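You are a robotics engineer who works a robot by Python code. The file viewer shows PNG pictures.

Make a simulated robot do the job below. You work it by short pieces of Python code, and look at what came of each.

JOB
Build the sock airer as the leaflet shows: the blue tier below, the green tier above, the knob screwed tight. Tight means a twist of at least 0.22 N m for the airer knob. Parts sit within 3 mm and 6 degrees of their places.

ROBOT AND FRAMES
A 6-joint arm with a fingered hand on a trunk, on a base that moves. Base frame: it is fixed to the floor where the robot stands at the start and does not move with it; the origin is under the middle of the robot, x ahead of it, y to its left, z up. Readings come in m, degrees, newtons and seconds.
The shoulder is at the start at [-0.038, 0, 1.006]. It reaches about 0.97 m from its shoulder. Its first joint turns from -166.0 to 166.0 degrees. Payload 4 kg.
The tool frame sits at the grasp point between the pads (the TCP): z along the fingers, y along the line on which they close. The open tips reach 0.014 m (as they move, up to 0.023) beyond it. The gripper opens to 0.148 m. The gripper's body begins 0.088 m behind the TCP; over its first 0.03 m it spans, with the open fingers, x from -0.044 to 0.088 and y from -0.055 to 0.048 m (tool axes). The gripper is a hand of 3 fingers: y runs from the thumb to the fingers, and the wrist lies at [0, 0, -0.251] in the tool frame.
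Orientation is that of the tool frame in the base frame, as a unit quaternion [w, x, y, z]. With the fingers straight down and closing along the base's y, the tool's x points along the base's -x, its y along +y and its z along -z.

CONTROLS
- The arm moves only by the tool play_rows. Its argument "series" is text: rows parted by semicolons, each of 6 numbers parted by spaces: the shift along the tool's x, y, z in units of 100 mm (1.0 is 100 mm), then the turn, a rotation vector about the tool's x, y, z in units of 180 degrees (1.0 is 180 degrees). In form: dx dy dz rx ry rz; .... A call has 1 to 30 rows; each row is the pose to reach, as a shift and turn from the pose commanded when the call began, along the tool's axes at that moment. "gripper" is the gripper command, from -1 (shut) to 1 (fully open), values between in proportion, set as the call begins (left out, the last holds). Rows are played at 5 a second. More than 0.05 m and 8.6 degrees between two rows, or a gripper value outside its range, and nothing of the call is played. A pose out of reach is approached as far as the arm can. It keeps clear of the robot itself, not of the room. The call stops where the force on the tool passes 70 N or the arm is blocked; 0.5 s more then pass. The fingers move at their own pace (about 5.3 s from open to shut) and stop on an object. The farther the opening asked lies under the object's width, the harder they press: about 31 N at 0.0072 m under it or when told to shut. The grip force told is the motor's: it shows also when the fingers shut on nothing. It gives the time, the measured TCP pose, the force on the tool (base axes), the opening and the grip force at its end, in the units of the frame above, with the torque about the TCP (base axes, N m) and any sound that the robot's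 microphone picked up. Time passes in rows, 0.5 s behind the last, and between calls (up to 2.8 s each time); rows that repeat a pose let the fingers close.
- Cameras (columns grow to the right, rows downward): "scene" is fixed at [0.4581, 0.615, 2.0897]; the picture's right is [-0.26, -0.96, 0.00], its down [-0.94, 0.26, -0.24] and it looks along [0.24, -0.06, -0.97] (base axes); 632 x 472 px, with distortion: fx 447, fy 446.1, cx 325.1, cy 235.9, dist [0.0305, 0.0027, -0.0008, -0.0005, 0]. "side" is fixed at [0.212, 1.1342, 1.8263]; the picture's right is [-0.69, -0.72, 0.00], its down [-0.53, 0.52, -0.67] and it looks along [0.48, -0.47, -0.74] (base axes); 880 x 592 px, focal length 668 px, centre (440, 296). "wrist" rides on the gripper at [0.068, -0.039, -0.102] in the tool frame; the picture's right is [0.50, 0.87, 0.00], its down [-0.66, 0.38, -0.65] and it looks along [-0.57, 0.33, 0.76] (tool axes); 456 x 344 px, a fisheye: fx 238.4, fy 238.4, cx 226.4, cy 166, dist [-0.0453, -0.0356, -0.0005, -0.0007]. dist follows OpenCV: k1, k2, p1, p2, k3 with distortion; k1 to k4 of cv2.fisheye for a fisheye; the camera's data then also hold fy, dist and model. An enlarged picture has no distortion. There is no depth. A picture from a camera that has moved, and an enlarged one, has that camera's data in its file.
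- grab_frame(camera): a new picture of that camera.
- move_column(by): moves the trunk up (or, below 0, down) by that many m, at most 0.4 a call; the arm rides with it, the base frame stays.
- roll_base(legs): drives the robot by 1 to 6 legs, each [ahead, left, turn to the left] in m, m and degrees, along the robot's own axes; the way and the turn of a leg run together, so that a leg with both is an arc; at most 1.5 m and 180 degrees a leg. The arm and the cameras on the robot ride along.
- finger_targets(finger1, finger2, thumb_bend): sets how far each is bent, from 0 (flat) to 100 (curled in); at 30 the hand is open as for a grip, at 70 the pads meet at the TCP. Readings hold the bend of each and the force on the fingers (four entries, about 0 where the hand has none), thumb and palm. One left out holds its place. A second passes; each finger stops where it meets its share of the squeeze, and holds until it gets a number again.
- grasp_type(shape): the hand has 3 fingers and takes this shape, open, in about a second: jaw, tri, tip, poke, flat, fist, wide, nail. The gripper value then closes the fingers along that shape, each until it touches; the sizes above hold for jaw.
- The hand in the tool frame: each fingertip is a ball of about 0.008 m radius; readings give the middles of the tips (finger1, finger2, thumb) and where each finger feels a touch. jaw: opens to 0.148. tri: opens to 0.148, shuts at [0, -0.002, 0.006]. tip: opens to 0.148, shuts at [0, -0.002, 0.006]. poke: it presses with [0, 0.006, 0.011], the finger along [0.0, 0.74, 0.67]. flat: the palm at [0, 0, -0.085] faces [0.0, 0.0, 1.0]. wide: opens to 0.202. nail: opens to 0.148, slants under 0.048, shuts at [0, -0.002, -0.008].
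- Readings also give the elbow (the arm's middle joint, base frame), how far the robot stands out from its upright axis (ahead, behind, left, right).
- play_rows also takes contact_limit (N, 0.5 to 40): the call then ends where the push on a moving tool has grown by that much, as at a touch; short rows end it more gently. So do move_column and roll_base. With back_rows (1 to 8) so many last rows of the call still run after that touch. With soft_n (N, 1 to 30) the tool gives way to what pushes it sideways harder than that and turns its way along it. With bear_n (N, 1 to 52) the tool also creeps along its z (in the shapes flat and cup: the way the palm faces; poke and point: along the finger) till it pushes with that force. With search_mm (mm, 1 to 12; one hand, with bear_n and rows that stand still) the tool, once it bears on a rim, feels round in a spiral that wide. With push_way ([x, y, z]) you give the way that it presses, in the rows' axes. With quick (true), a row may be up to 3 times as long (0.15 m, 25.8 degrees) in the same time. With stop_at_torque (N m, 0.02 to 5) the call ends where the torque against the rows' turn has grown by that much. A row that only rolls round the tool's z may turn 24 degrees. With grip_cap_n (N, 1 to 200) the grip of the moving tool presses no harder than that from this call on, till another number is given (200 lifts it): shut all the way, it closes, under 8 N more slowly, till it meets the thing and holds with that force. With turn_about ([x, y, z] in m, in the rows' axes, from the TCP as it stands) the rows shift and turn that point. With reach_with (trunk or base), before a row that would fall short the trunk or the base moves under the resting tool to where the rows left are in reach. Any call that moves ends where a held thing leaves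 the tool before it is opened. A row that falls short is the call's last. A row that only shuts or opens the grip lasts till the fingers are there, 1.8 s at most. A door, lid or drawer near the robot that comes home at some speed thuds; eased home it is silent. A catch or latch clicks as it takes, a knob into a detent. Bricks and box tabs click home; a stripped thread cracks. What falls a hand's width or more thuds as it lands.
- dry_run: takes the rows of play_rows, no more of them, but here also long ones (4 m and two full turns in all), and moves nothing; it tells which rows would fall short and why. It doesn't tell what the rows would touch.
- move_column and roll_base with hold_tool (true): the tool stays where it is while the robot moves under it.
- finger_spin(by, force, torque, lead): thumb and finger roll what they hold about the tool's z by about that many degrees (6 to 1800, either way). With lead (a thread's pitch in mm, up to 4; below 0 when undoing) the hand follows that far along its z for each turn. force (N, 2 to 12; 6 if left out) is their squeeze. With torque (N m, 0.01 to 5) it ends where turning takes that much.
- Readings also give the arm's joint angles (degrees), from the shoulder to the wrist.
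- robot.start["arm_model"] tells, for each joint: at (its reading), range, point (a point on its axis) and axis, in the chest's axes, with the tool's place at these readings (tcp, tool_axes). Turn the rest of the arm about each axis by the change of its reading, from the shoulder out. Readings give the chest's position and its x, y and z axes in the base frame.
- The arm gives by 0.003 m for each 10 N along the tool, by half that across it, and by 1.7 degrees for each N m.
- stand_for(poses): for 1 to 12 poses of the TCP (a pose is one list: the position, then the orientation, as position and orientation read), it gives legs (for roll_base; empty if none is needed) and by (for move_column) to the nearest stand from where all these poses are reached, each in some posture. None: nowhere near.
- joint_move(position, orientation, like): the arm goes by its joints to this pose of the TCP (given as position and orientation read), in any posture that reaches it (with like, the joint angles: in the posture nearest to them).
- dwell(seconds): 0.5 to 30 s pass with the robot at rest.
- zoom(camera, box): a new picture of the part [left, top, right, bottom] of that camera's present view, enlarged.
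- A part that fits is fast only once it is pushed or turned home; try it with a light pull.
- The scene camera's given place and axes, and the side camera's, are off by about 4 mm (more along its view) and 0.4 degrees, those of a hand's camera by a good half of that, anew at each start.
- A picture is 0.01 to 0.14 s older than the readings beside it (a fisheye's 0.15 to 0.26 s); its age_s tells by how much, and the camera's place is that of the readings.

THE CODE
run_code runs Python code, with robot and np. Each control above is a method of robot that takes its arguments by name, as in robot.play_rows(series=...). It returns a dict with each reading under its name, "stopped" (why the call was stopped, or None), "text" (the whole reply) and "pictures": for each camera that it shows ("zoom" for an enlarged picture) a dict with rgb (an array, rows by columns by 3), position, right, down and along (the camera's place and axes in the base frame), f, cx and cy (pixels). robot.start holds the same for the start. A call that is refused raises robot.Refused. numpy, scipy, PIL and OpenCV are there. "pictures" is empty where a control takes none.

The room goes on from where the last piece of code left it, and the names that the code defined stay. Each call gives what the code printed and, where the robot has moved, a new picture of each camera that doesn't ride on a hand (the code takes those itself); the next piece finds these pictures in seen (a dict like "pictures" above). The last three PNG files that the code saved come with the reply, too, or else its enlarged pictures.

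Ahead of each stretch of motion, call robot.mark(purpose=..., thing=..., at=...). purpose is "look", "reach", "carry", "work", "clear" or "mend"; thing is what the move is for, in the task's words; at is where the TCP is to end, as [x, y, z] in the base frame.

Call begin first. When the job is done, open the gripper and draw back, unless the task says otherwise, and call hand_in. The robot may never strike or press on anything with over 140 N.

Request:
begin()

```text
The code runs in /workdir/runs/start0.
t: 0.0
position: [0.4155, 0.1637, 1.0206]
orientation: [0.0, 0.0, 1.0, 0.0]
ft_force: [-0.9, -0.3, 0.5]
wrist_torque: [0.01, 0.0, 0.01]
finger_gap: 0.1478
gripper_force: 0.0
shape: jaw
bend: [30.0, 30.0, 30.0]
finger forces: [0.0, 0.0, 0.1, 0.0, 0.0, 0.0]
fingertips: [[0.0708, 0.0415, 0.0062], [-0.0705, 0.0408, 0.0063], [0.0008, -0.0822, 0.0061]]
joint angles: [-22.5, 6.3, 0.0, 93.1, -4.5, 70.3, -66.3]
elbow: [0.1051, 0.0274, 1.3518]
trunk travel left (down, up): [-0.155, 0.162]
robot x, y, heading: [-0.0037, -0.0007, 0.2]
stands out: [0.499, 0.315, 0.337, 0.26]
chest position: [-0.0679, 0.0006, 1.0116]
chest axes: [[0.981, 0.0, -0.1942], [0.0, 1.0, 0.0], [0.1942, 0.0, 0.981]]
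at 0 s; pictures: scene, side
```

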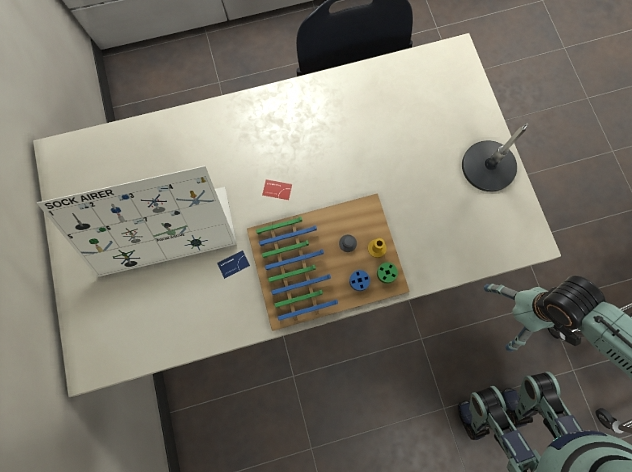

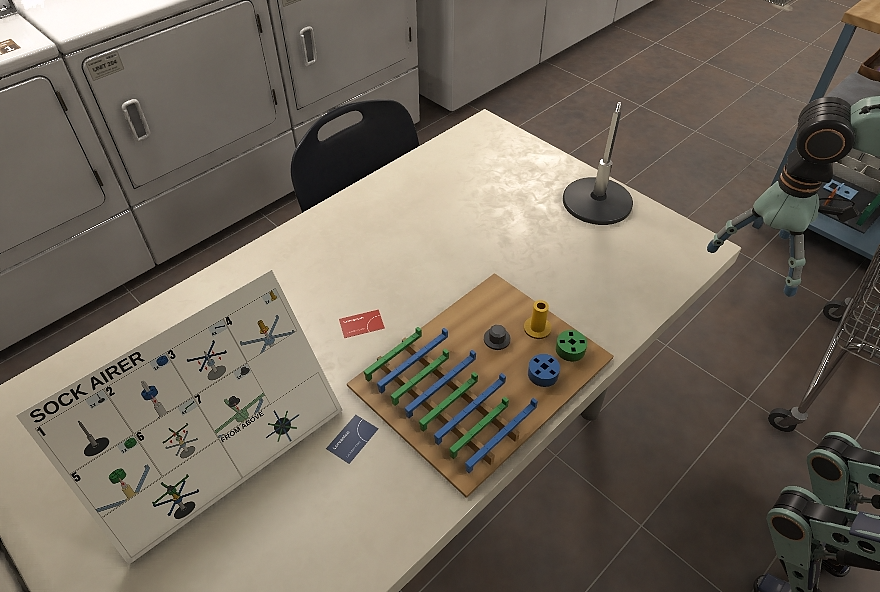

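```python
from PIL import Image
import cv2
def save(p, name): Image.fromarray(p['rgb']).save(name)
print(robot.start.keys())
print(robot.start['arm_model'])
z=robot.zoom(camera='side', box=[10,260,350,570]); 
print(z['text']); p=z['pictures']['zoom']; print(p['rgb'].shape, {k:v for k,v in p.items() if k!='rgb'})
save(p,'a.png')
z=robot.zoom(camera='scene', box=[30,155,240,290]); save(z['pictures']['zoom'],'b.png')
z=robot.zoom(camera='side', box=[340,265,620,500]); save(z['pictures']['zoom'],'c.png')
```

```text
dict_keys(['stopped', 'text', 't', 'position', 'orientation', 'ft_force', 'wrist_torque', 'finger_gap', 'gripper_force', 'shape', 'bend', 'finger forces', 'fingertips', 'joint angles', 'elbow', 'trunk travel left (down, up)', 'robot x, y, heading', 'stands out', 'chest position', 'chest axes', 'pictures', 'arm_model'])
{'at': [-22.54, 6.33, 0.0, 93.11, -4.53, 70.26, -66.32], 'range': [[-164.0, 164.0], [-84.0, 118.0], [0.0, 0.0], [2.0, 147.0], [-164.0, 164.0], [-115.0, 115.0], [-172.0, 172.0]], 'point': [[0.03, 0.0, -0.1675], [0.03, 0.0, 0.0], [0.0414, 0.0047, 0.1116], [0.103, 0.0303, 0.3679], [0.2095, 0.0745, 0.3873], [0.4236, 0.1634, 0.3488], [0.4372, 0.1634, 0.2801]], 'axis': [[0.0, 0.0, -1.0], [-0.3834, 0.9236, 0.0], [0.0, 0.0, 0.0], [-0.3834, 0.9236, 0.0], [0.9111, 0.3782, -0.1639], [-0.3941, 0.9157, -0.0778], [0.1942, 0.0002, -0.981]], 'slides': [False, False, False, False, False, False, False], 'tcp': [0.4723, 0.1634, 0.1029], 'tool_axes': [[-0.981, -0.0001, -0.1942], [-0.0001, 1.0, 0.0002], [0.1942, 0.0002, -0.981]]}
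1.91 times; it has an f, cx and cy of its own
(592, 880, 3) {'position': array([0.212 , 1.1342, 1.8263]), 'right': array([-0.695, -0.719,  0.   ]), 'down': array([-0.5338,  0.516 , -0.67  ]), 'along': array([ 0.4817, -0.4656, -0.7424]), 'f': 1274.7, 'cx': 840.3, 'cy': 68.7, 'age_s': 0.103}
at 0 s; pictures: a.png, b.png, c.png
```

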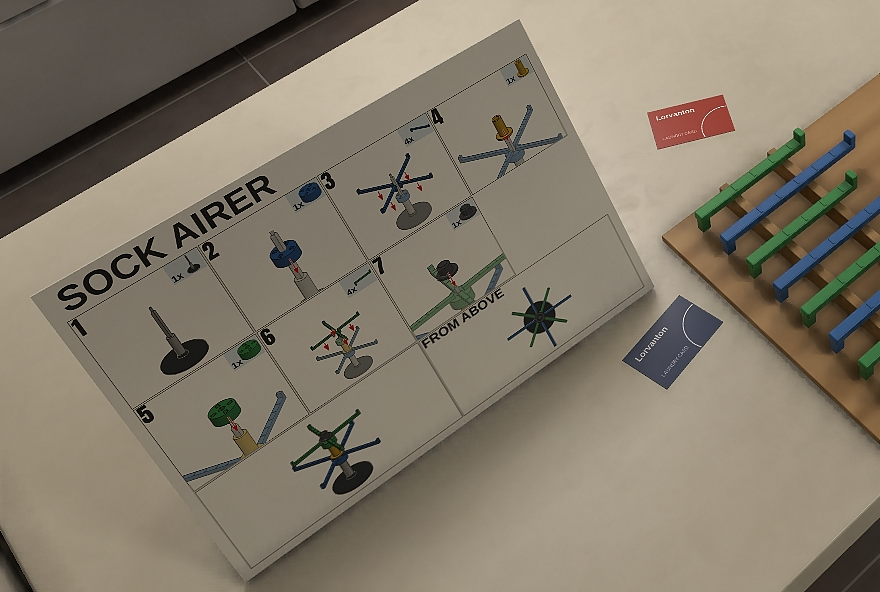

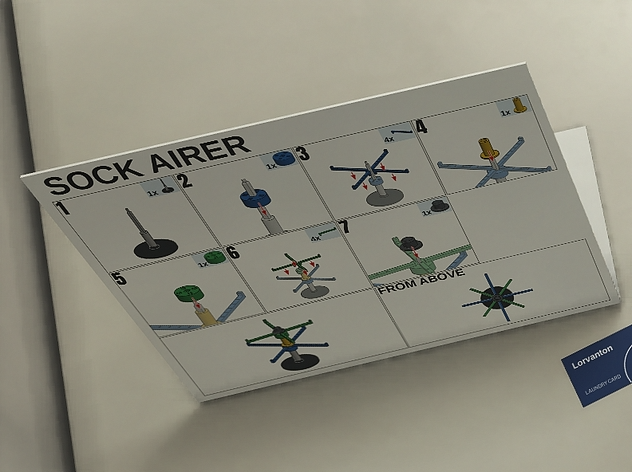

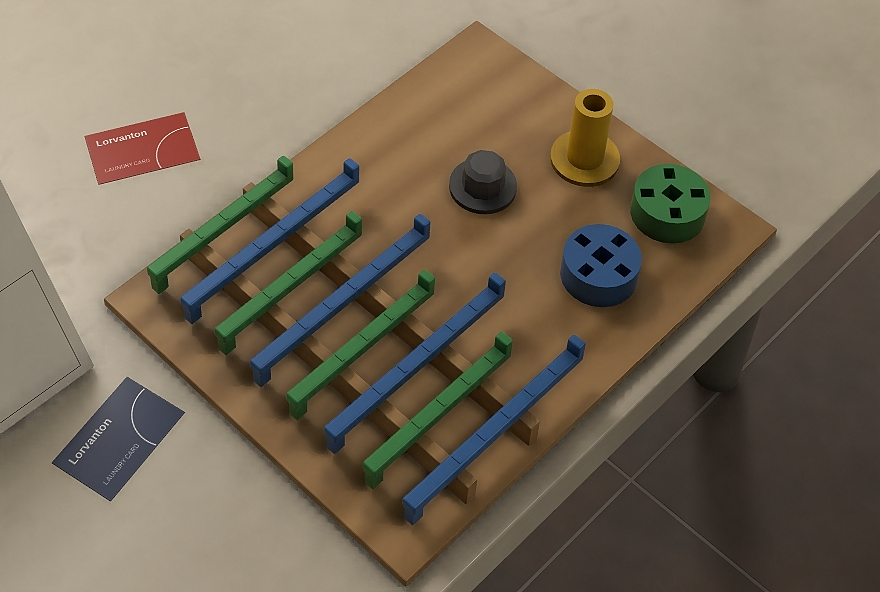

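```python
def zoom(cam, box, name=None):
    p=robot.zoom(camera=cam, box=[float(b) for b in box])['pictures']['zoom']
    if name: save(p,name)
    return p
zoom('side',[55,370,185,460],'a.png')
zoom('side',[170,285,300,385],'b.png')
zoom('side',[80,420,210,525],'c.png')
```

```text
at 0 s; pictures: a.png, b.png, c.png
```

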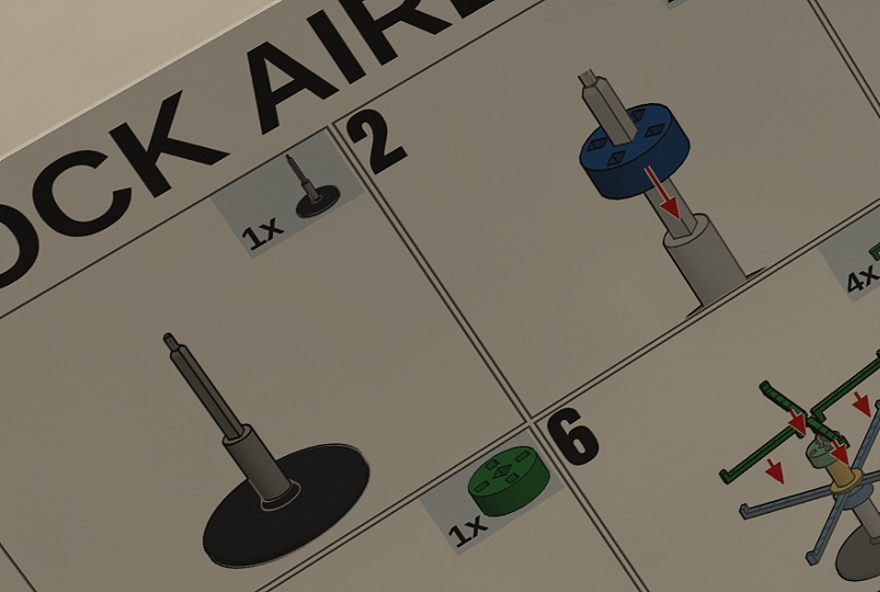

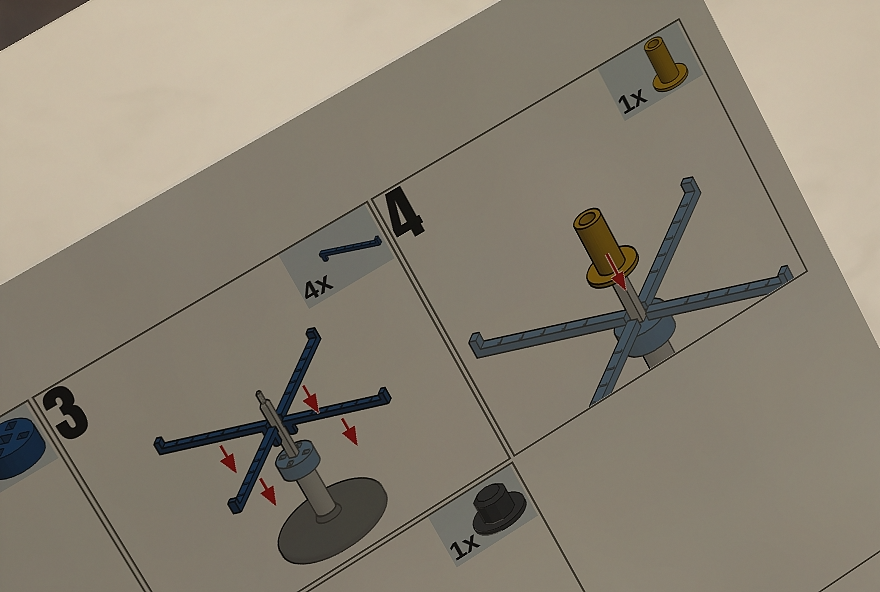

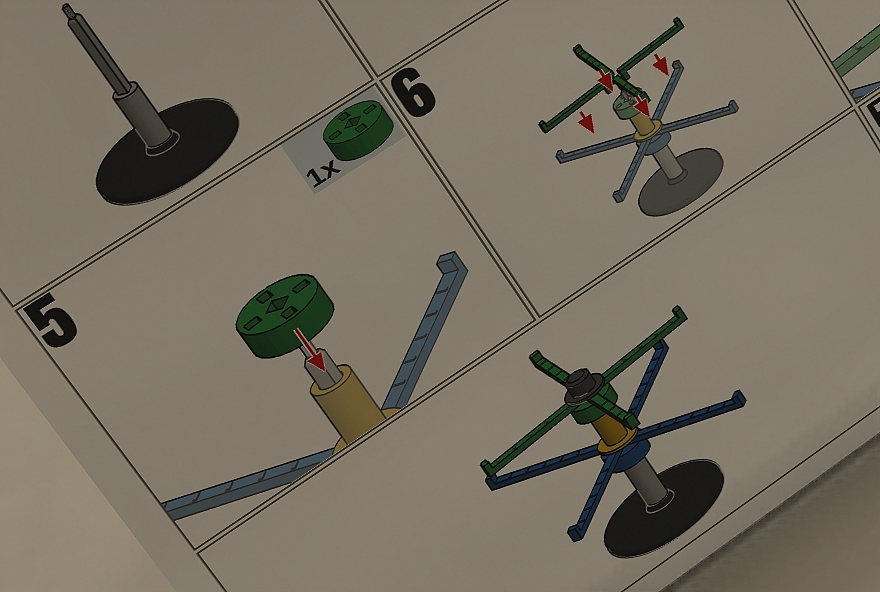

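```python
zoom('side',[205,365,330,455],'a.png')
zoom('side',[530,90,680,230],'b.png')
zoom('side',[475,290,605,395],'c.png')
```

```text
at 0 s; pictures: a.png, b.png, c.png
```

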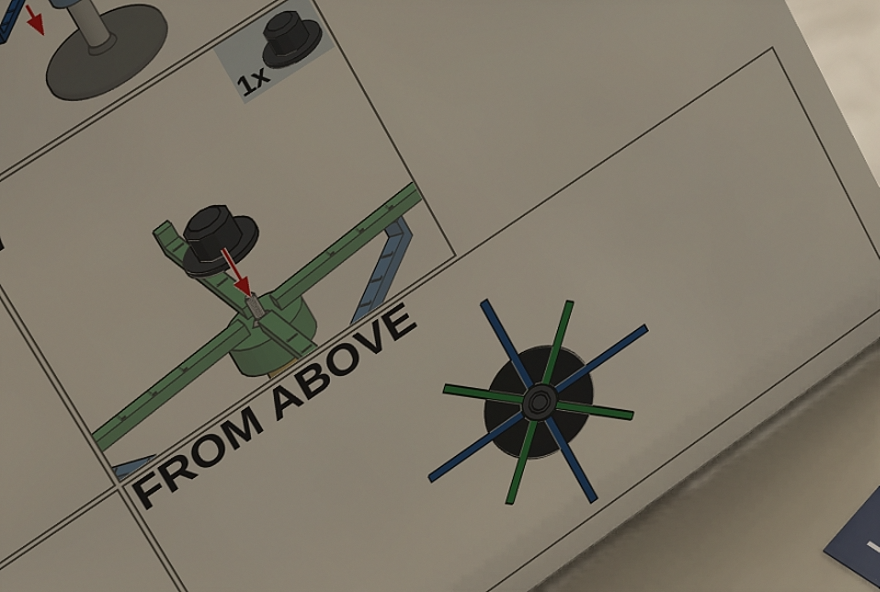

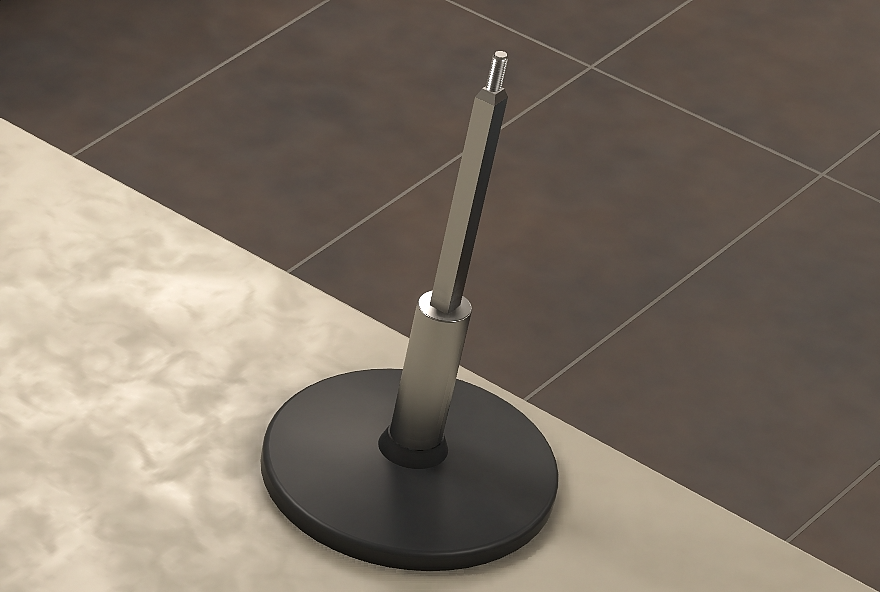

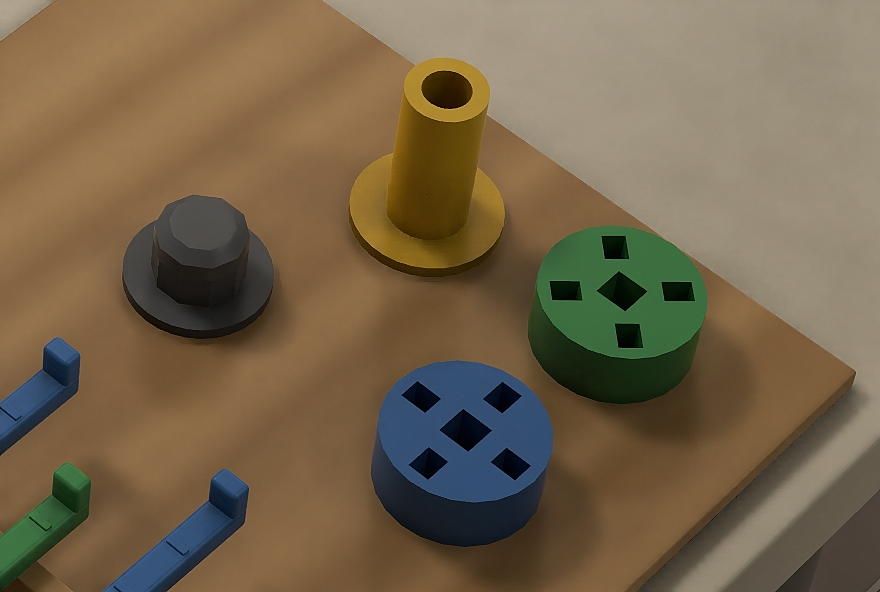

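```python
Z={}
Z['side_parts']=zoom('side',[475,290,605,395])
Z['side_stand']=zoom('side',[530,90,680,230])
Z['scene_parts']=zoom('scene',[320,220,420,300],'a.png')
Z['scene_stand']=zoom('scene',[445,112,555,200],'b.png')
Z['scene_arms']=zoom('scene',[235,205,365,335],'c.png')
for k,p in Z.items(): print(k,p['rgb'].shape,{a:b for a,b in p.items() if a!='rgb'})
for k,p in robot.start['pictures'].items(): print(k,p['rgb'].shape,{a:b for a,b in p.items() if a!='rgb'})
```

```text
side_parts (592, 880, 3) {'position': array([0.212 , 1.1342, 1.8263]), 'right': array([-0.695, -0.719,  0.   ]), 'down': array([-0.5338,  0.516 , -0.67  ]), 'along': array([ 0.4817, -0.4656, -0.7424]), 'f': 3763.3, 'cx': -123.8, 'cy': 33.8, 'age_s': 0.103}
side_stand (592, 880, 3) {'position': array([0.212 , 1.1342, 1.8263]), 'right': array([-0.695, -0.719,  0.   ]), 'down': array([-0.5338,  0.516 , -0.67  ]), 'along': array([ 0.4817, -0.4656, -0.7424]), 'f': 2822.4, 'cx': -257.7, 'cy': 871.1, 'age_s': 0.103}
scene_parts (472, 632, 3) {'position': array([0.4581, 0.615 , 2.0897]), 'right': array([-0.2646, -0.9643,  0.    ]), 'down': array([-0.935 ,  0.2566, -0.2446]), 'along': array([ 0.2359, -0.0647, -0.9696]), 'f': 2634.6, 'cx': 51.4, 'cy': 93.6, 'age_s': 0.061}
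scene_stand (472, 632, 3) {'position': array([0.4581, 0.615 , 2.0897]), 'right': array([-0.2646, -0.9643,  0.    ]), 'down': array([-0.935 ,  0.2566, -0.2446]), 'along': array([ 0.2359, -0.0647, -0.9696]), 'f': 2402.4, 'cx': -618.1, 'cy': 663.6, 'age_s': 0.061}
scene_arms (472, 632, 3) {'position': array([0.4581, 0.615 , 2.0897]), 'right': array([-0.2646, -0.9643,  0.    ]), 'down': array([-0.935 ,  0.2566, -0.2446]), 'along': array([ 0.2359, -0.0647, -0.9696]), 'f': 1622.9, 'cx': 406.7, 'cy': 112.2, 'age_s': 0.061}
scene (472, 632, 3) {'position': array([0.4581, 0.615 , 2.0897]), 'right': array([-0.2646, -0.9643,  0.    ]), 'down': array([-0.935 ,  0.2566, -0.2446]), 'along': array([ 0.2359, -0.0647, -0.9696]), 'f': 447.0, 'cx': 325.1, 'cy': 235.9, 'fy': 446.1, 'dist': array([ 0.0305,  0.0027, -0.0008, -0.0005,  0.    ]), 'model': 'radial', 'age_s': 0.061}
wrist (344, 456, 3) {'position': array([0.3479, 0.1249, 1.1239]), 'right': array([-5.001e-01,  8.659e-01, -5.000e-04]), 'down': array([0.6554, 0.379 , 0.6533]), 'along': array([ 0.5659,  0.3264, -0.7571]), 'f': 238.4, 'cx': 226.4, 'cy': 166.0, 'fy': 238.4, 'dist': array([-0.0453, -0.0356, -0.0005, -0.0007]), 'model': 'fisheye', 'age_s': 0.172}
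side (592, 880, 3) {'position': array([0.212 , 1.1342, 1.8263]), 'right': array([-0.695, -0.719,  0.   ]), 'down': array([-0.5338,  0.516 , -0.67  ]), 'along': array([ 0.4817, -0.4656, -0.7424]), 'f': 667.5, 'cx': 440.0, 'cy': 296.0, 'age_s': 0.103}
at 0 s; pictures: a.png, b.png, c.png
```

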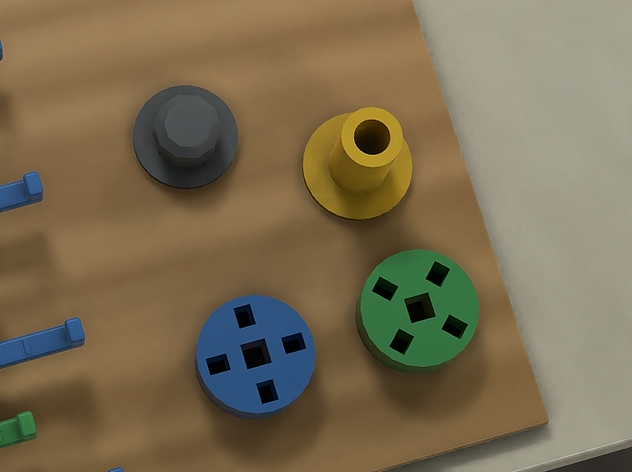

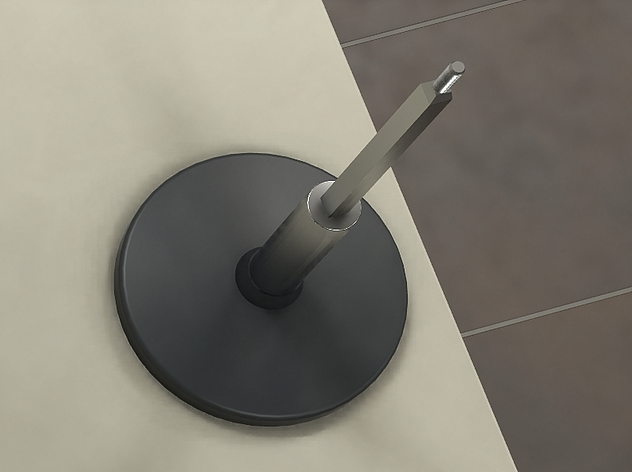

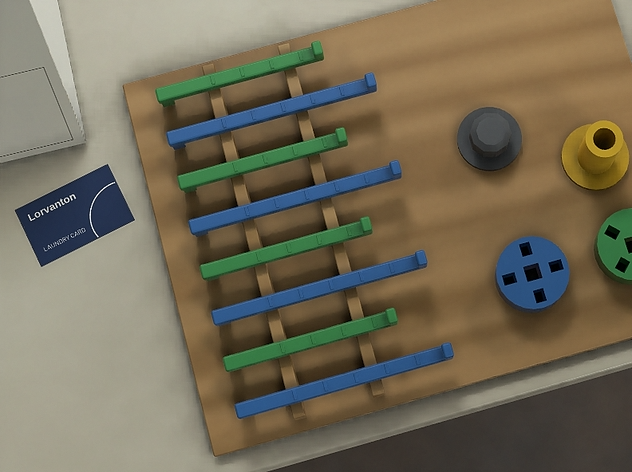

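```python
from scipy.spatial.transform import Rotation as Rot
from scipy.optimize import least_squares
np.set_printoptions(precision=4, suppress=True, linewidth=150)
def camR(p):
    M=np.array([p['right'],p['down'],p['along']],float).T
    U,_,Vt=np.linalg.svd(M); return U@Vt
def ray(p,uv):
    u,v=uv
    K=np.array([[p['f'],0,p['cx']],[0,p.get('fy',p['f']),p['cy']],[0,0,1.]])
    m=p.get('model')
    if m=='fisheye':
        x,y=cv2.fisheye.undistortPoints(np.array([[[u,v]]],float),K,np.array(p['dist'],float)).ravel()
    elif m=='radial':
        x,y=cv2.undistortPoints(np.array([[[u,v]]],float),K,np.array(p['dist'],float)).ravel()
    else: x,y=(u-p['cx'])/p['f'],(v-p['cy'])/p['f']
    d=camR(p)@np.array([x,y,1.]); return np.array(p['position'],float), d/np.linalg.norm(d)
def proj(p,X):
    X=np.atleast_2d(np.array(X,float)); c=(X-p['position'])@camR(p)
    K=np.array([[p['f'],0,p['cx']],[0,p.get('fy',p['f']),p['cy']],[0,0,1.]])
    m=p.get('model')
    if m=='fisheye':
        return cv2.fisheye.projectPoints(c[None],np.zeros(3),np.zeros(3),K,np.array(p['dist'],float))[0].reshape(-1,2)
    if m=='radial':
        return cv2.projectPoints(c,np.zeros(3),np.zeros(3),K,np.array(p['dist'],float))[0].reshape(-1,2)
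    return np.c_[c[:,0]/c[:,2]*p['f']+p['cx'],c[:,1]/c[:,2]*p['f']+p['cy']]
def tri(*obs):
    A=np.zeros((3,3));b=np.zeros(3);rs=[ray(p,uv) for p,uv in obs]
    for o,d in rs:
        M=np.eye(3)-np.outer(d,d);A+=M;b+=M@o
    X=np.linalg.solve(A,b)
    return X,[float(np.linalg.norm(np.cross(X-o,d))) for o,d in rs]
def onz(p,uv,z):
    o,d=ray(p,uv); return o+d*(z-o[2])/d[2]
a,b=Z['scene_parts'],Z['side_parts']
for n,u,v in [('blue',(256,354),(465,430)),('green',(419.5,307.5),(622,291)),('sleeve',(372,137),(447,90)),('knob',(187,124),(202,222)),('board corner',(548,422),(855,371))]:
    print(n,tri((a,u),(b,v)))
a,b=Z['scene_stand'],Z['side_stand']
for n,u,v in [('stud top',(458,67),(501,54)),('shoulder',(334,205),(445,305)),('stud base',(440,89),(493,91))]:
    print(n,tri((a,u),(b,v)))
S=robot.start['pictures']
for n,u,v in [('tc1',(469,33.5),(484,109.5)),('tc2',(561,256),(740,247))]:
    print(n,tri((S['scene'],u),(S['side'],v)))
save(S['wrist'],'a.png')
Z['side_arms1']=zoom('side',[350,315,490,425],'b.png')
Z['side_arms2']=zoom('side',[410,365,550,480],'c.png')
```

```text
blue (array([0.6183, 0.4647, 0.7864]), [0.0011625597371467992, 0.0011625597371466988])
green (array([0.6188, 0.3792, 0.7867]), [0.001380266908819038, 0.001380266908818932])
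sleeve (array([0.7005, 0.3845, 0.8308]), [0.001220164344049516, 0.0012201643440496977])
knob (array([0.7391, 0.4659, 0.7927]), [0.0012010350011335978, 0.0012010350011338532])
board corner (array([0.5493, 0.3294, 0.7606]), [0.0012501441490321502, 0.001250144149032054])
stud top (array([ 0.8648, -0.0384,  1.0305]), [0.0007355224085379338, 0.0007355224085380008])
shoulder (array([ 0.8656, -0.0398,  0.8719]), [0.0010436200206283173, 0.0010436200206280202])
stud base (array([ 0.8646, -0.0388,  1.0086]), [0.0005203645686212407, 0.0005203645686211936])
tc1 (array([ 1.3537, -0.1487,  0.7425]), [0.0003140750863566618, 0.00031407508635667])
tc2 (array([ 0.5341, -0.1452,  0.7537]), [0.000660719654557472, 0.0006607196545575463])
at 0 s; pictures: a.png, b.png, c.png
```

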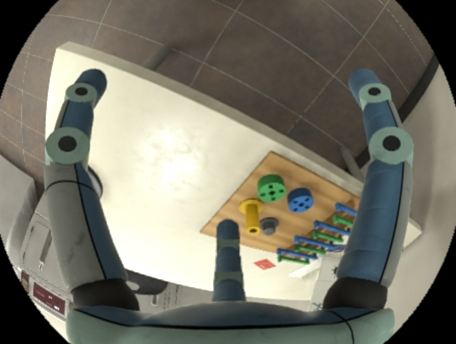

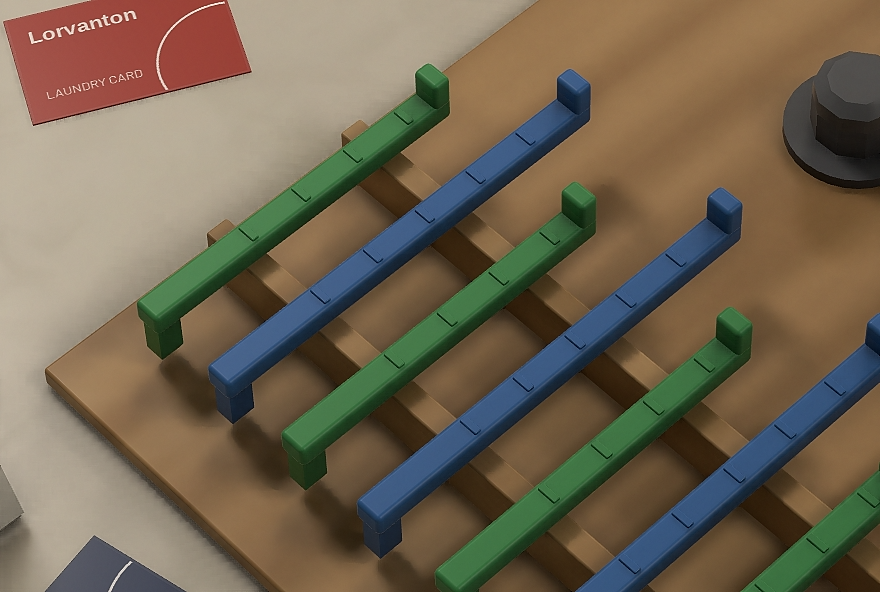

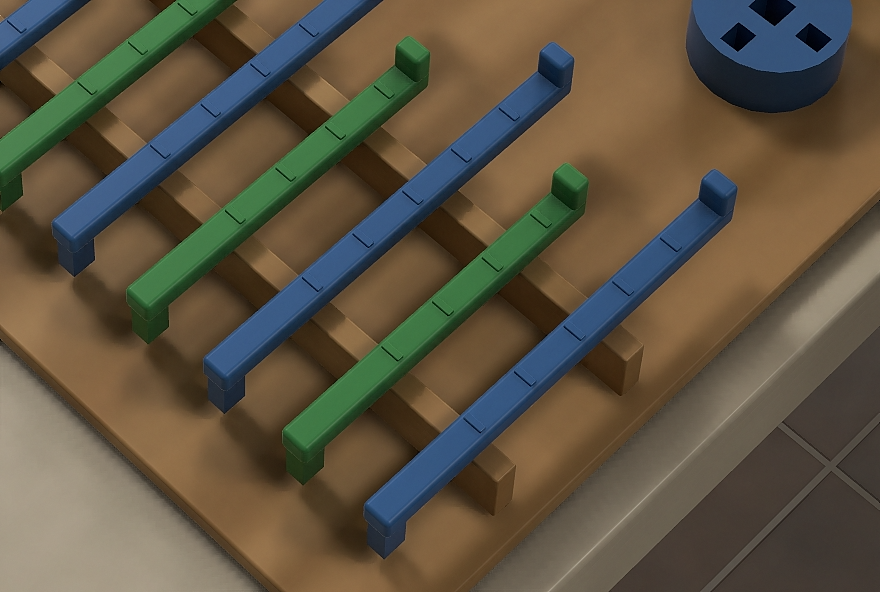

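```python
def qR(q): return Rot.from_quat([q[1],q[2],q[3],q[0]]).as_matrix()
def Rq(R): x,y,z,w=Rot.from_matrix(R).as_quat(); return [float(w),float(x),float(y),float(z)]
st=robot.start
P=np.array(st['position']);R=qR(st['orientation'])
tips=P+np.array(st['fingertips'])@R.T
print(tips)
for c in ['scene','side','wrist']: print(c,proj(S[c],tips))
def zoomat(cam,X,k=6,name=None):
    u,v=proj(S[cam],X)[0]; H,W=S[cam]['rgb'].shape[:2]
    w,h=W/k/2,H/k/2
    u=min(max(u,w),W-w); v=min(max(v,h),H-h)
    return zoom(cam,[u-w,v-h,u+w,v+h],name)
def draw(p,pts=(),lines=(),circ=(),name='a.png',s=1,crop=None,gain=1):
    im=np.clip(p['rgb'].astype(float)*gain,0,255).astype(np.uint8)
    x0=y0=0
    if crop is not None: x0,y0,x1,y1=[int(c) for c in crop]; x0=max(x0,0);y0=max(y0,0); im=im[y0:y1,x0:x1]
    im=cv2.resize(im,None,fx=s,fy=s,interpolation=cv2.INTER_CUBIC)
    f=lambda uv:((np.asarray(uv)-[x0,y0]+.5)*s-.5)
    for X in pts:
        u=f(proj(p,X)[0]); cv2.circle(im,tuple(int(round(k*16)) for k in u),2*16,(255,0,0),1,cv2.LINE_AA,4)
    for L in lines:
        u=f(proj(p,L)); cv2.polylines(im,[np.round(u*16).astype(np.int32)],False,(255,40,40),1,cv2.LINE_AA,4)
    for X,r in circ:
        d=np.array(X)-p['position'];d/=np.linalg.norm(d);e1=np.cross(d,[0,0,1.]);e1/=np.linalg.norm(e1);e2=np.cross(d,e1)
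        t=np.linspace(0,2*np.pi,40)[:,None]
        u=f(proj(p,X+r*(np.cos(t)*e1+np.sin(t)*e2))); cv2.polylines(im,[np.round(u*16).astype(np.int32)],False,(255,255,0),1,cv2.LINE_AA,4)
    if name: Image.fromarray(im).save(name)
    return im
Z['scene_hand0']=zoomat('scene',tips.mean(0),4.5)
Z['side_hand0']=zoomat('side',tips.mean(0)+[0,0,.02],4.5)
draw(Z['scene_hand0'],circ=[(t,.008) for t in tips],name='a.png',s=1.5)
draw(Z['side_hand0'],circ=[(t,.008) for t in tips],name='b.png')
draw(S['wrist'],circ=[(t,.008) for t in tips],name='c.png',s=2)
```

```text
[[0.3447 0.2052 1.0144]
 [0.486  0.2045 1.0143]
 [0.4147 0.0815 1.0145]]
scene [[508.5499 349.4803]
 [487.1157 290.6453]
 [547.1058 306.0408]]
side [[789.6103 292.2126]
 [713.2624 249.1516]
 [785.4059 235.7276]]
wrist [[357.34    86.5411]
 [226.2937 226.9625]
 [ 95.371   84.4741]]
at 0 s; pictures: a.png, b.png, c.png
```

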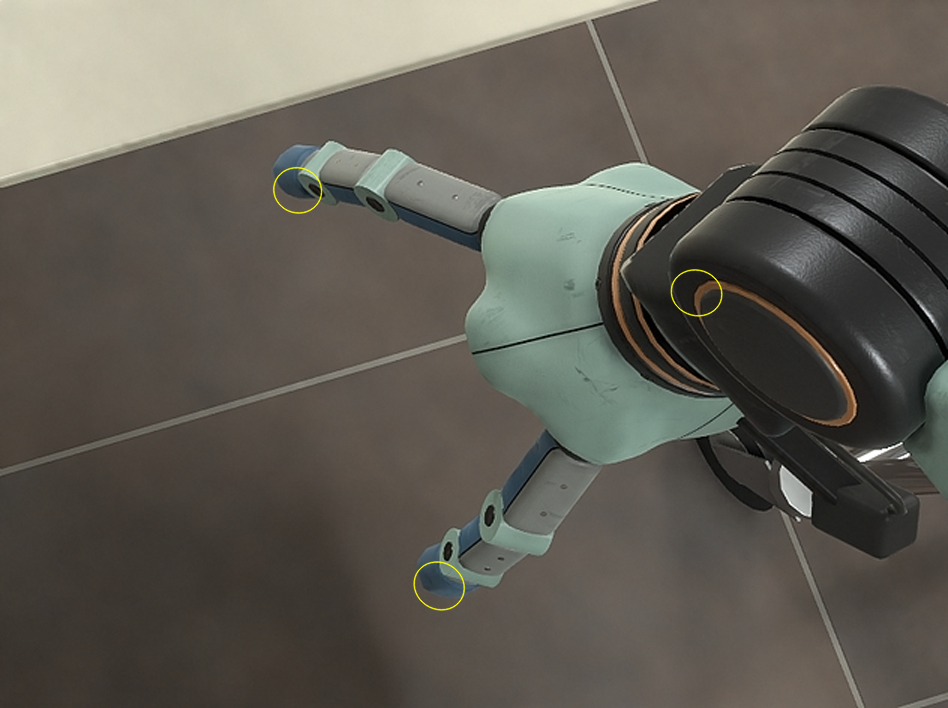

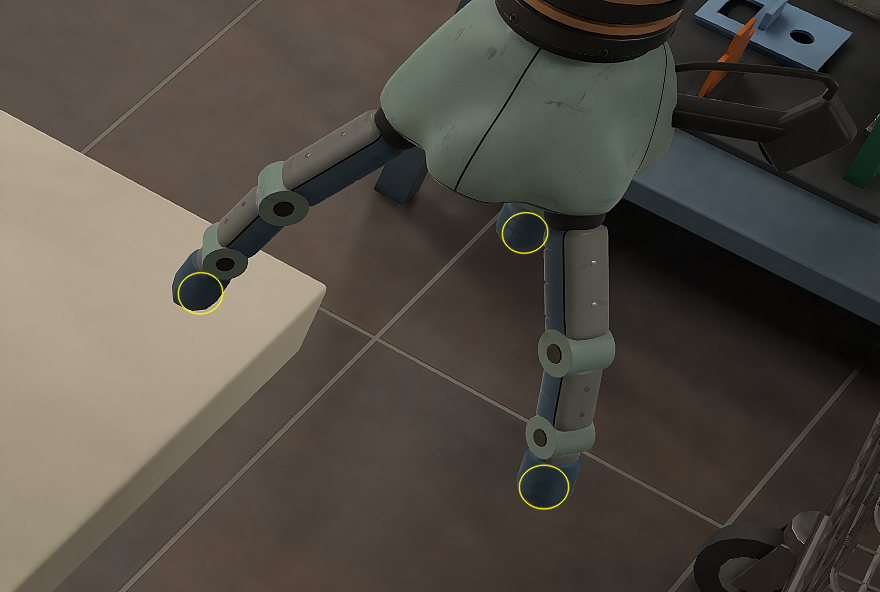

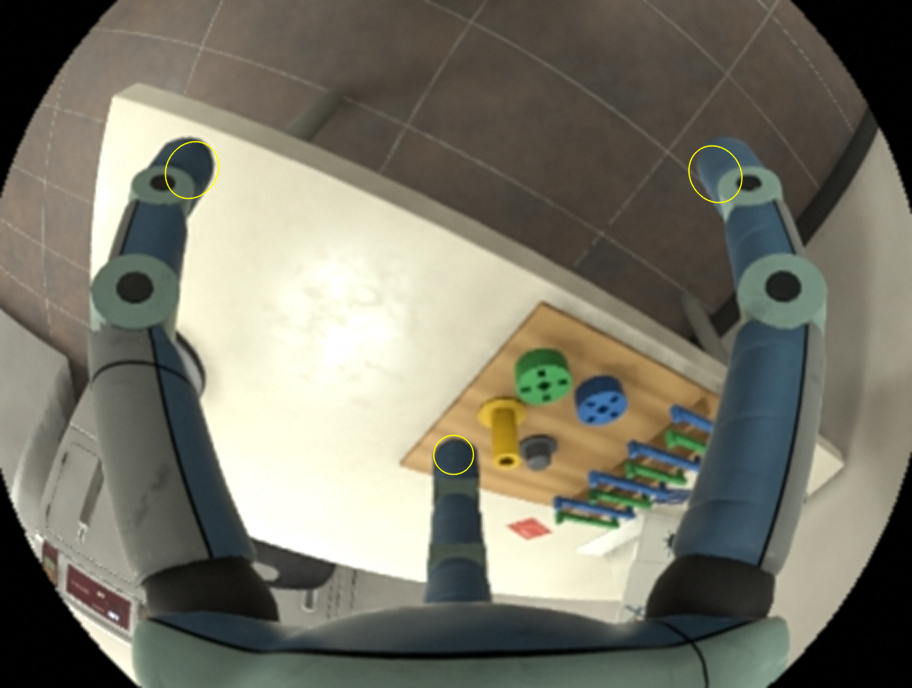

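```python
Z['w0_parts']=zoomat('wrist',[0.66,0.42,0.79],4.2,'a.png')
p=Z['w0_parts'];print(p['rgb'].shape,{a:b for a,b in p.items() if a!='rgb'})
draw(p,pts=[[0.6183, 0.4647, 0.7864],[0.6188, 0.3792, 0.7867],[0.7005, 0.3845, 0.8308],[0.7391, 0.4659, 0.7927]],s=2,name='a.png')
Z['w0_tc2']=zoomat('wrist',[0.5341,-0.1452,0.7537],6)
p=Z['w0_tc2'];print(p['rgb'].shape,{a:b for a,b in p.items() if a!='rgb'})
draw(p,pts=[[0.5341,-0.1452,0.7537]],s=2,name='b.png')
Z['w0_f']=zoomat('wrist',tips[0],3)
draw(Z['w0_f'],circ=[(t,.008) for t in tips],s=2,name='c.png')
```

```text
(456, 456, 3) {'position': array([0.3479, 0.1249, 1.1239]), 'right': array([-0.5001,  0.8659, -0.0005]), 'down': array([0.6554, 0.379 , 0.6533]), 'along': array([ 0.5659,  0.3264, -0.7571]), 'f': 888.5, 'cx': 40.0, 'cy': 44.8, 'age_s': 0.172}
(456, 456, 3) {'position': array([0.3479, 0.1249, 1.1239]), 'right': array([-0.5001,  0.8659, -0.0005]), 'down': array([0.6554, 0.379 , 0.6533]), 'along': array([ 0.5659,  0.3264, -0.7571]), 'f': 269.0, 'cx': 576.7, 'cy': 576.7, 'age_s': 0.172}
at 0 s; pictures: a.png, b.png, c.png
```

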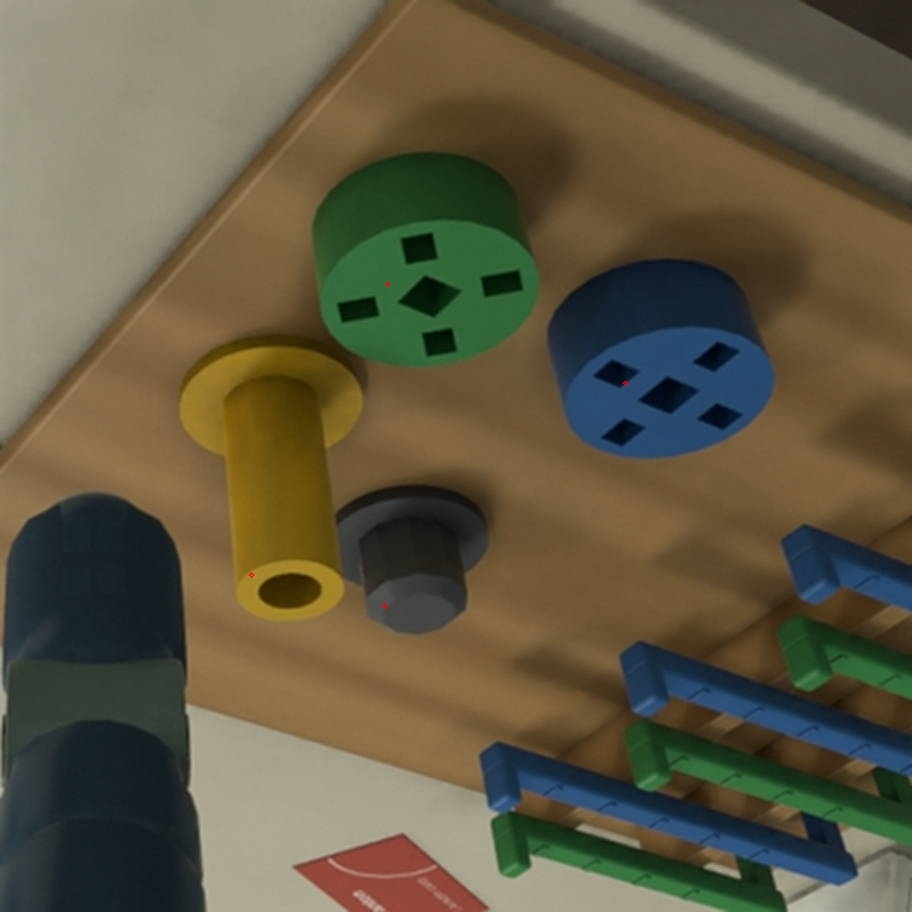

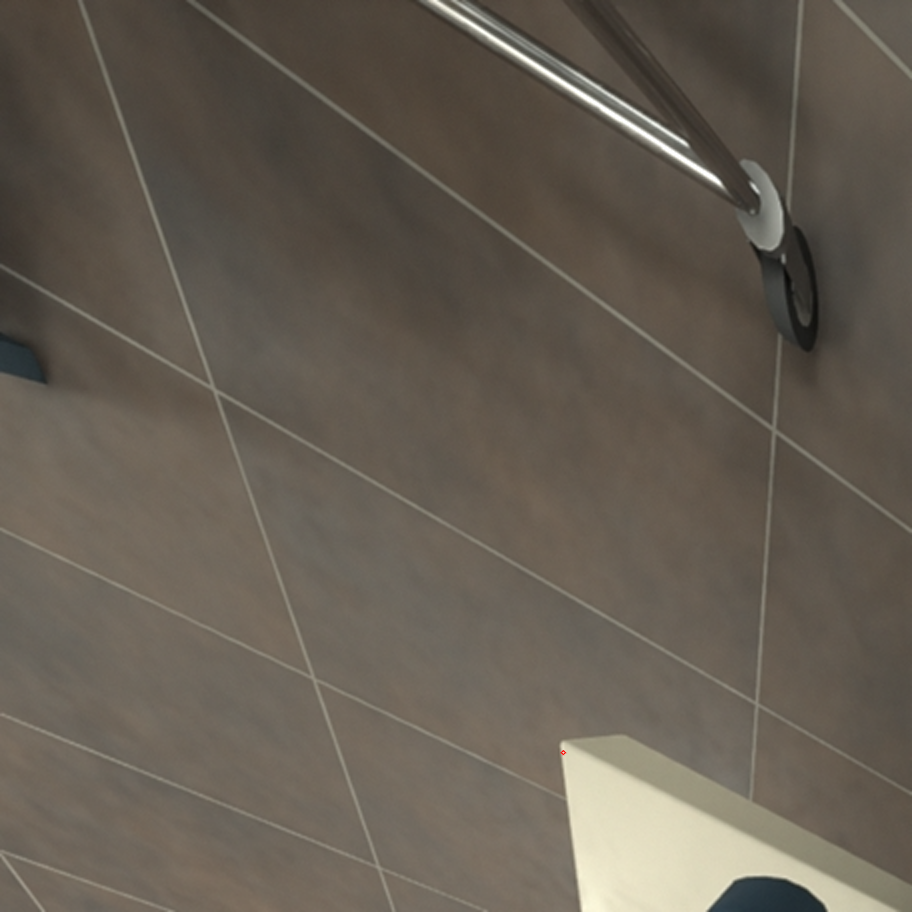

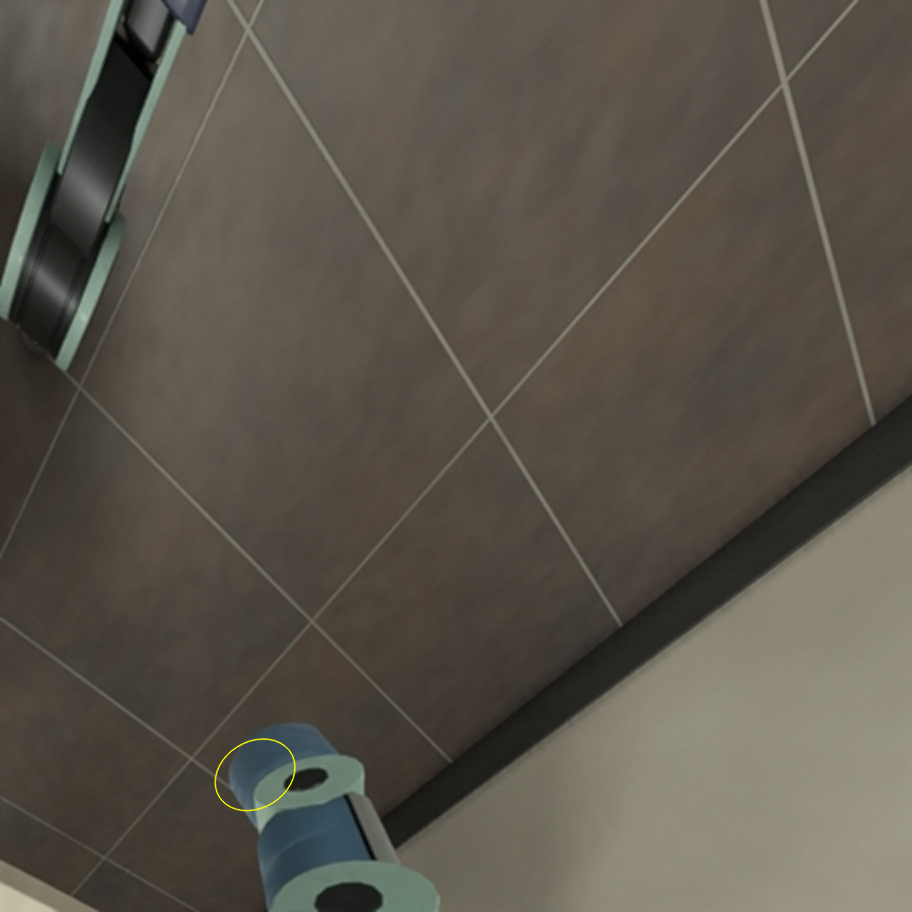

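```python
for uv in [(411,302),(442,409),(284,335),(206,31),(587,98),(559,28),(497,281)]: print('scene',uv,onz(S['scene'],uv,0))
print(onz(Z['side_hand0'],(375,339),0),onz(Z['side_stand'],(591,66),0),onz(Z['side_stand'],(822,175),0))
for uv in [(490,416),(312,622),(247,31),(785,81),(191,759),(79,386)]: print(onz(Z['w0_f'],np.array(uv)/2,0))
for uv in [(214,389),(774,430),(314,679),(756,703),(378,866)]: print(onz(Z['w0_tc2'],np.array(uv)/2,0))
```

```text
scene (411, 302) [0.5551 0.1749 0.    ]
scene (442, 409) [0.0775 0.1898 0.    ]
scene (284, 335) [0.5657 0.7797 0.    ]
scene (206, 31) [2.2374 0.7926 0.    ]
scene (587, 98) [ 1.3166 -1.0207  0.    ]
scene (559, 28) [ 1.7456 -1.0413  0.    ]
scene (497, 281) [ 0.5428 -0.2429  0.    ]
[ 0.6932 -1.0143  0.    ] [ 1.6199 -1.6121  0.    ] [ 1.3115 -1.6121  0.    ]
[-0.2515  0.7822  0.    ]
[0.0573 0.7876 0.    ]
[-0.2476  0.1804  0.    ]
[-0.5614  0.7827  0.    ]
[0.365  0.7875 0.    ]
[0.06   0.1812 0.    ]
[ 0.6869 -1.0255  0.    ]
[ 0.3736 -0.4207  0.    ]
[ 0.996  -1.0213  0.    ]
[ 0.6812 -0.4187  0.    ]
[ 1.3003 -1.0181  0.    ]
at 0 s; pictures: none, as the robot has not moved
```

```python
from scipy import ndimage as ndi
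import time
def rectify(p,c,half,res,z=None,yaw=0):
    n=int(round(half/res)); g=np.arange(-n,n+1)*res
    A,B=np.meshgrid(g,g,indexing='ij')
    cs,sn=np.cos(yaw),np.sin(yaw)
    X=np.c_[c[0]+(cs*A-sn*B).ravel(),c[1]+(sn*A+cs*B).ravel(),np.full(A.size,c[2] if z is None else z)]
    uv=proj(p,X).reshape(2*n+1,2*n+1,2).astype(np.float32)
    return cv2.remap(p['rgb'],uv[...,0],uv[...,1],cv2.INTER_CUBIC),g,uv
def crossing(p,c):
    im,g,uv=rectify(p,c,0.06,0.001)
    H,W=p['rgb'].shape[:2]
    if uv.min()<0 or uv[...,0].max()>W or uv[...,1].max()>H: return None
    G=im.astype(float).mean(2); out=[]
    for ax in (0,1):
        Gx=G if ax==0 else G.T
        r=-ndi.gaussian_filter1d(Gx,2.5,axis=0,order=2)
        pos=[];amp=[]
        for seg in np.array_split(np.arange(len(g)),6):
            pr=r[:,seg].mean(1); k=8+np.argmax(pr[8:-8]); d=(pr[k-1]-pr[k+1])/(2*(pr[k-1]-2*pr[k]+pr[k+1]))
            pos.append((g[seg].mean(),g[k]+d*0.001)); amp.append(pr[k])
        pos=np.array(pos);co=np.polyfit(pos[:,0],pos[:,1],1)
        if np.abs(np.polyval(co,pos[:,0])-pos[:,1]).max()>0.0006 or abs(co[0])>0.025 or min(amp)<0.5*max(amp): return None
        out.append(co)
    a=out[0][1];b=out[1][1]
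    for _ in range(3): a=np.polyval(out[0],b); b=np.polyval(out[1],a)
    return proj(p,[c[0]+a,c[1]+b,0])[0],(a,b)
def meta(p): return {k:v for k,v in p.items() if k!='rgb'}
FL=[];t0=time.time()
for cam in ['scene','side','wrist']:
    H,W=S[cam]['rgb'].shape[:2]
    for i in range(-3,9):
        for j in range(-4,3):
            c=np.array([0.065+0.31*i,0.185+0.603*j,0])
            if ((c-S[cam]['position'])@camR(S[cam]))[2]<0.45*np.linalg.norm(c-S[cam]['position']): continue
            u,v=proj(S[cam],c)[0]
            if not(12<u<W-12 and 12<v<H-12): continue
            o=np.array(S[cam]['position']); t=o+(c-o)*(o[2]-.75)/o[2]
            if .53<t[0]<1.35 and -.15<t[1]<1.3: continue
            if c[1]>1.1: continue
            try: p=zoomat(cam,c,6 if cam!='wrist' else 8)
            except robot.Refused as e: print(e); continue
            r=crossing(p,c)
            if r: FL.append((cam,meta(p),i,j,r[0])); print(cam,i,j,np.array(r[1]))
print(time.time()-t0)
save(S['wrist'],'a.png')
```

```text
scene 0 -1 [ 0.0162 -0.0054]
scene 0 0 [ 0.0131 -0.0051]
scene 0 1 [ 0.0105 -0.0069]
scene 1 0 [ 0.0099 -0.0035]
scene 1 1 [ 0.0067 -0.0051]
scene 3 -2 [ 0.0129 -0.0037]
scene 4 -2 [ 0.0112 -0.0027]
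scene 5 -2 [ 0.01   -0.0016]
scene 6 -1 [0.0034 0.0027]
scene 6 1 [-0.0077  0.0043]
side 1 -1 [0.0074 0.0027]
side 1 0 [0.0028 0.0018]
side 2 -2 [0.0087 0.0057]
side 3 -3 [0.0103 0.0085]
side 4 -4 [0.0121 0.0109]
side 4 -3 [0.0073 0.0106]
side 5 -4 [0.009  0.0134]
side 5 -3 [0.0042 0.0133]
side 6 -4 [0.006 0.016]
side 6 -3 [0.001  0.0159]
wrist 0 1 [-0.008  -0.0035]
wrist 1 1 [-0.0105 -0.0021]
wrist 2 -1 [-0.0034 -0.0002]
wrist 2 0 [-0.0085  0.0018]
wrist 2 1 [-0.0141 -0.0011]
wrist 3 -2 [-0.0002 -0.0016]
wrist 4 -2 [-0.0031  0.0024]
wrist 5 -2 [-0.0063  0.0064]
wrist 6 -2 [-0.0106  0.0104]
39.494399309158325
at 0 s; pictures: a.png
```

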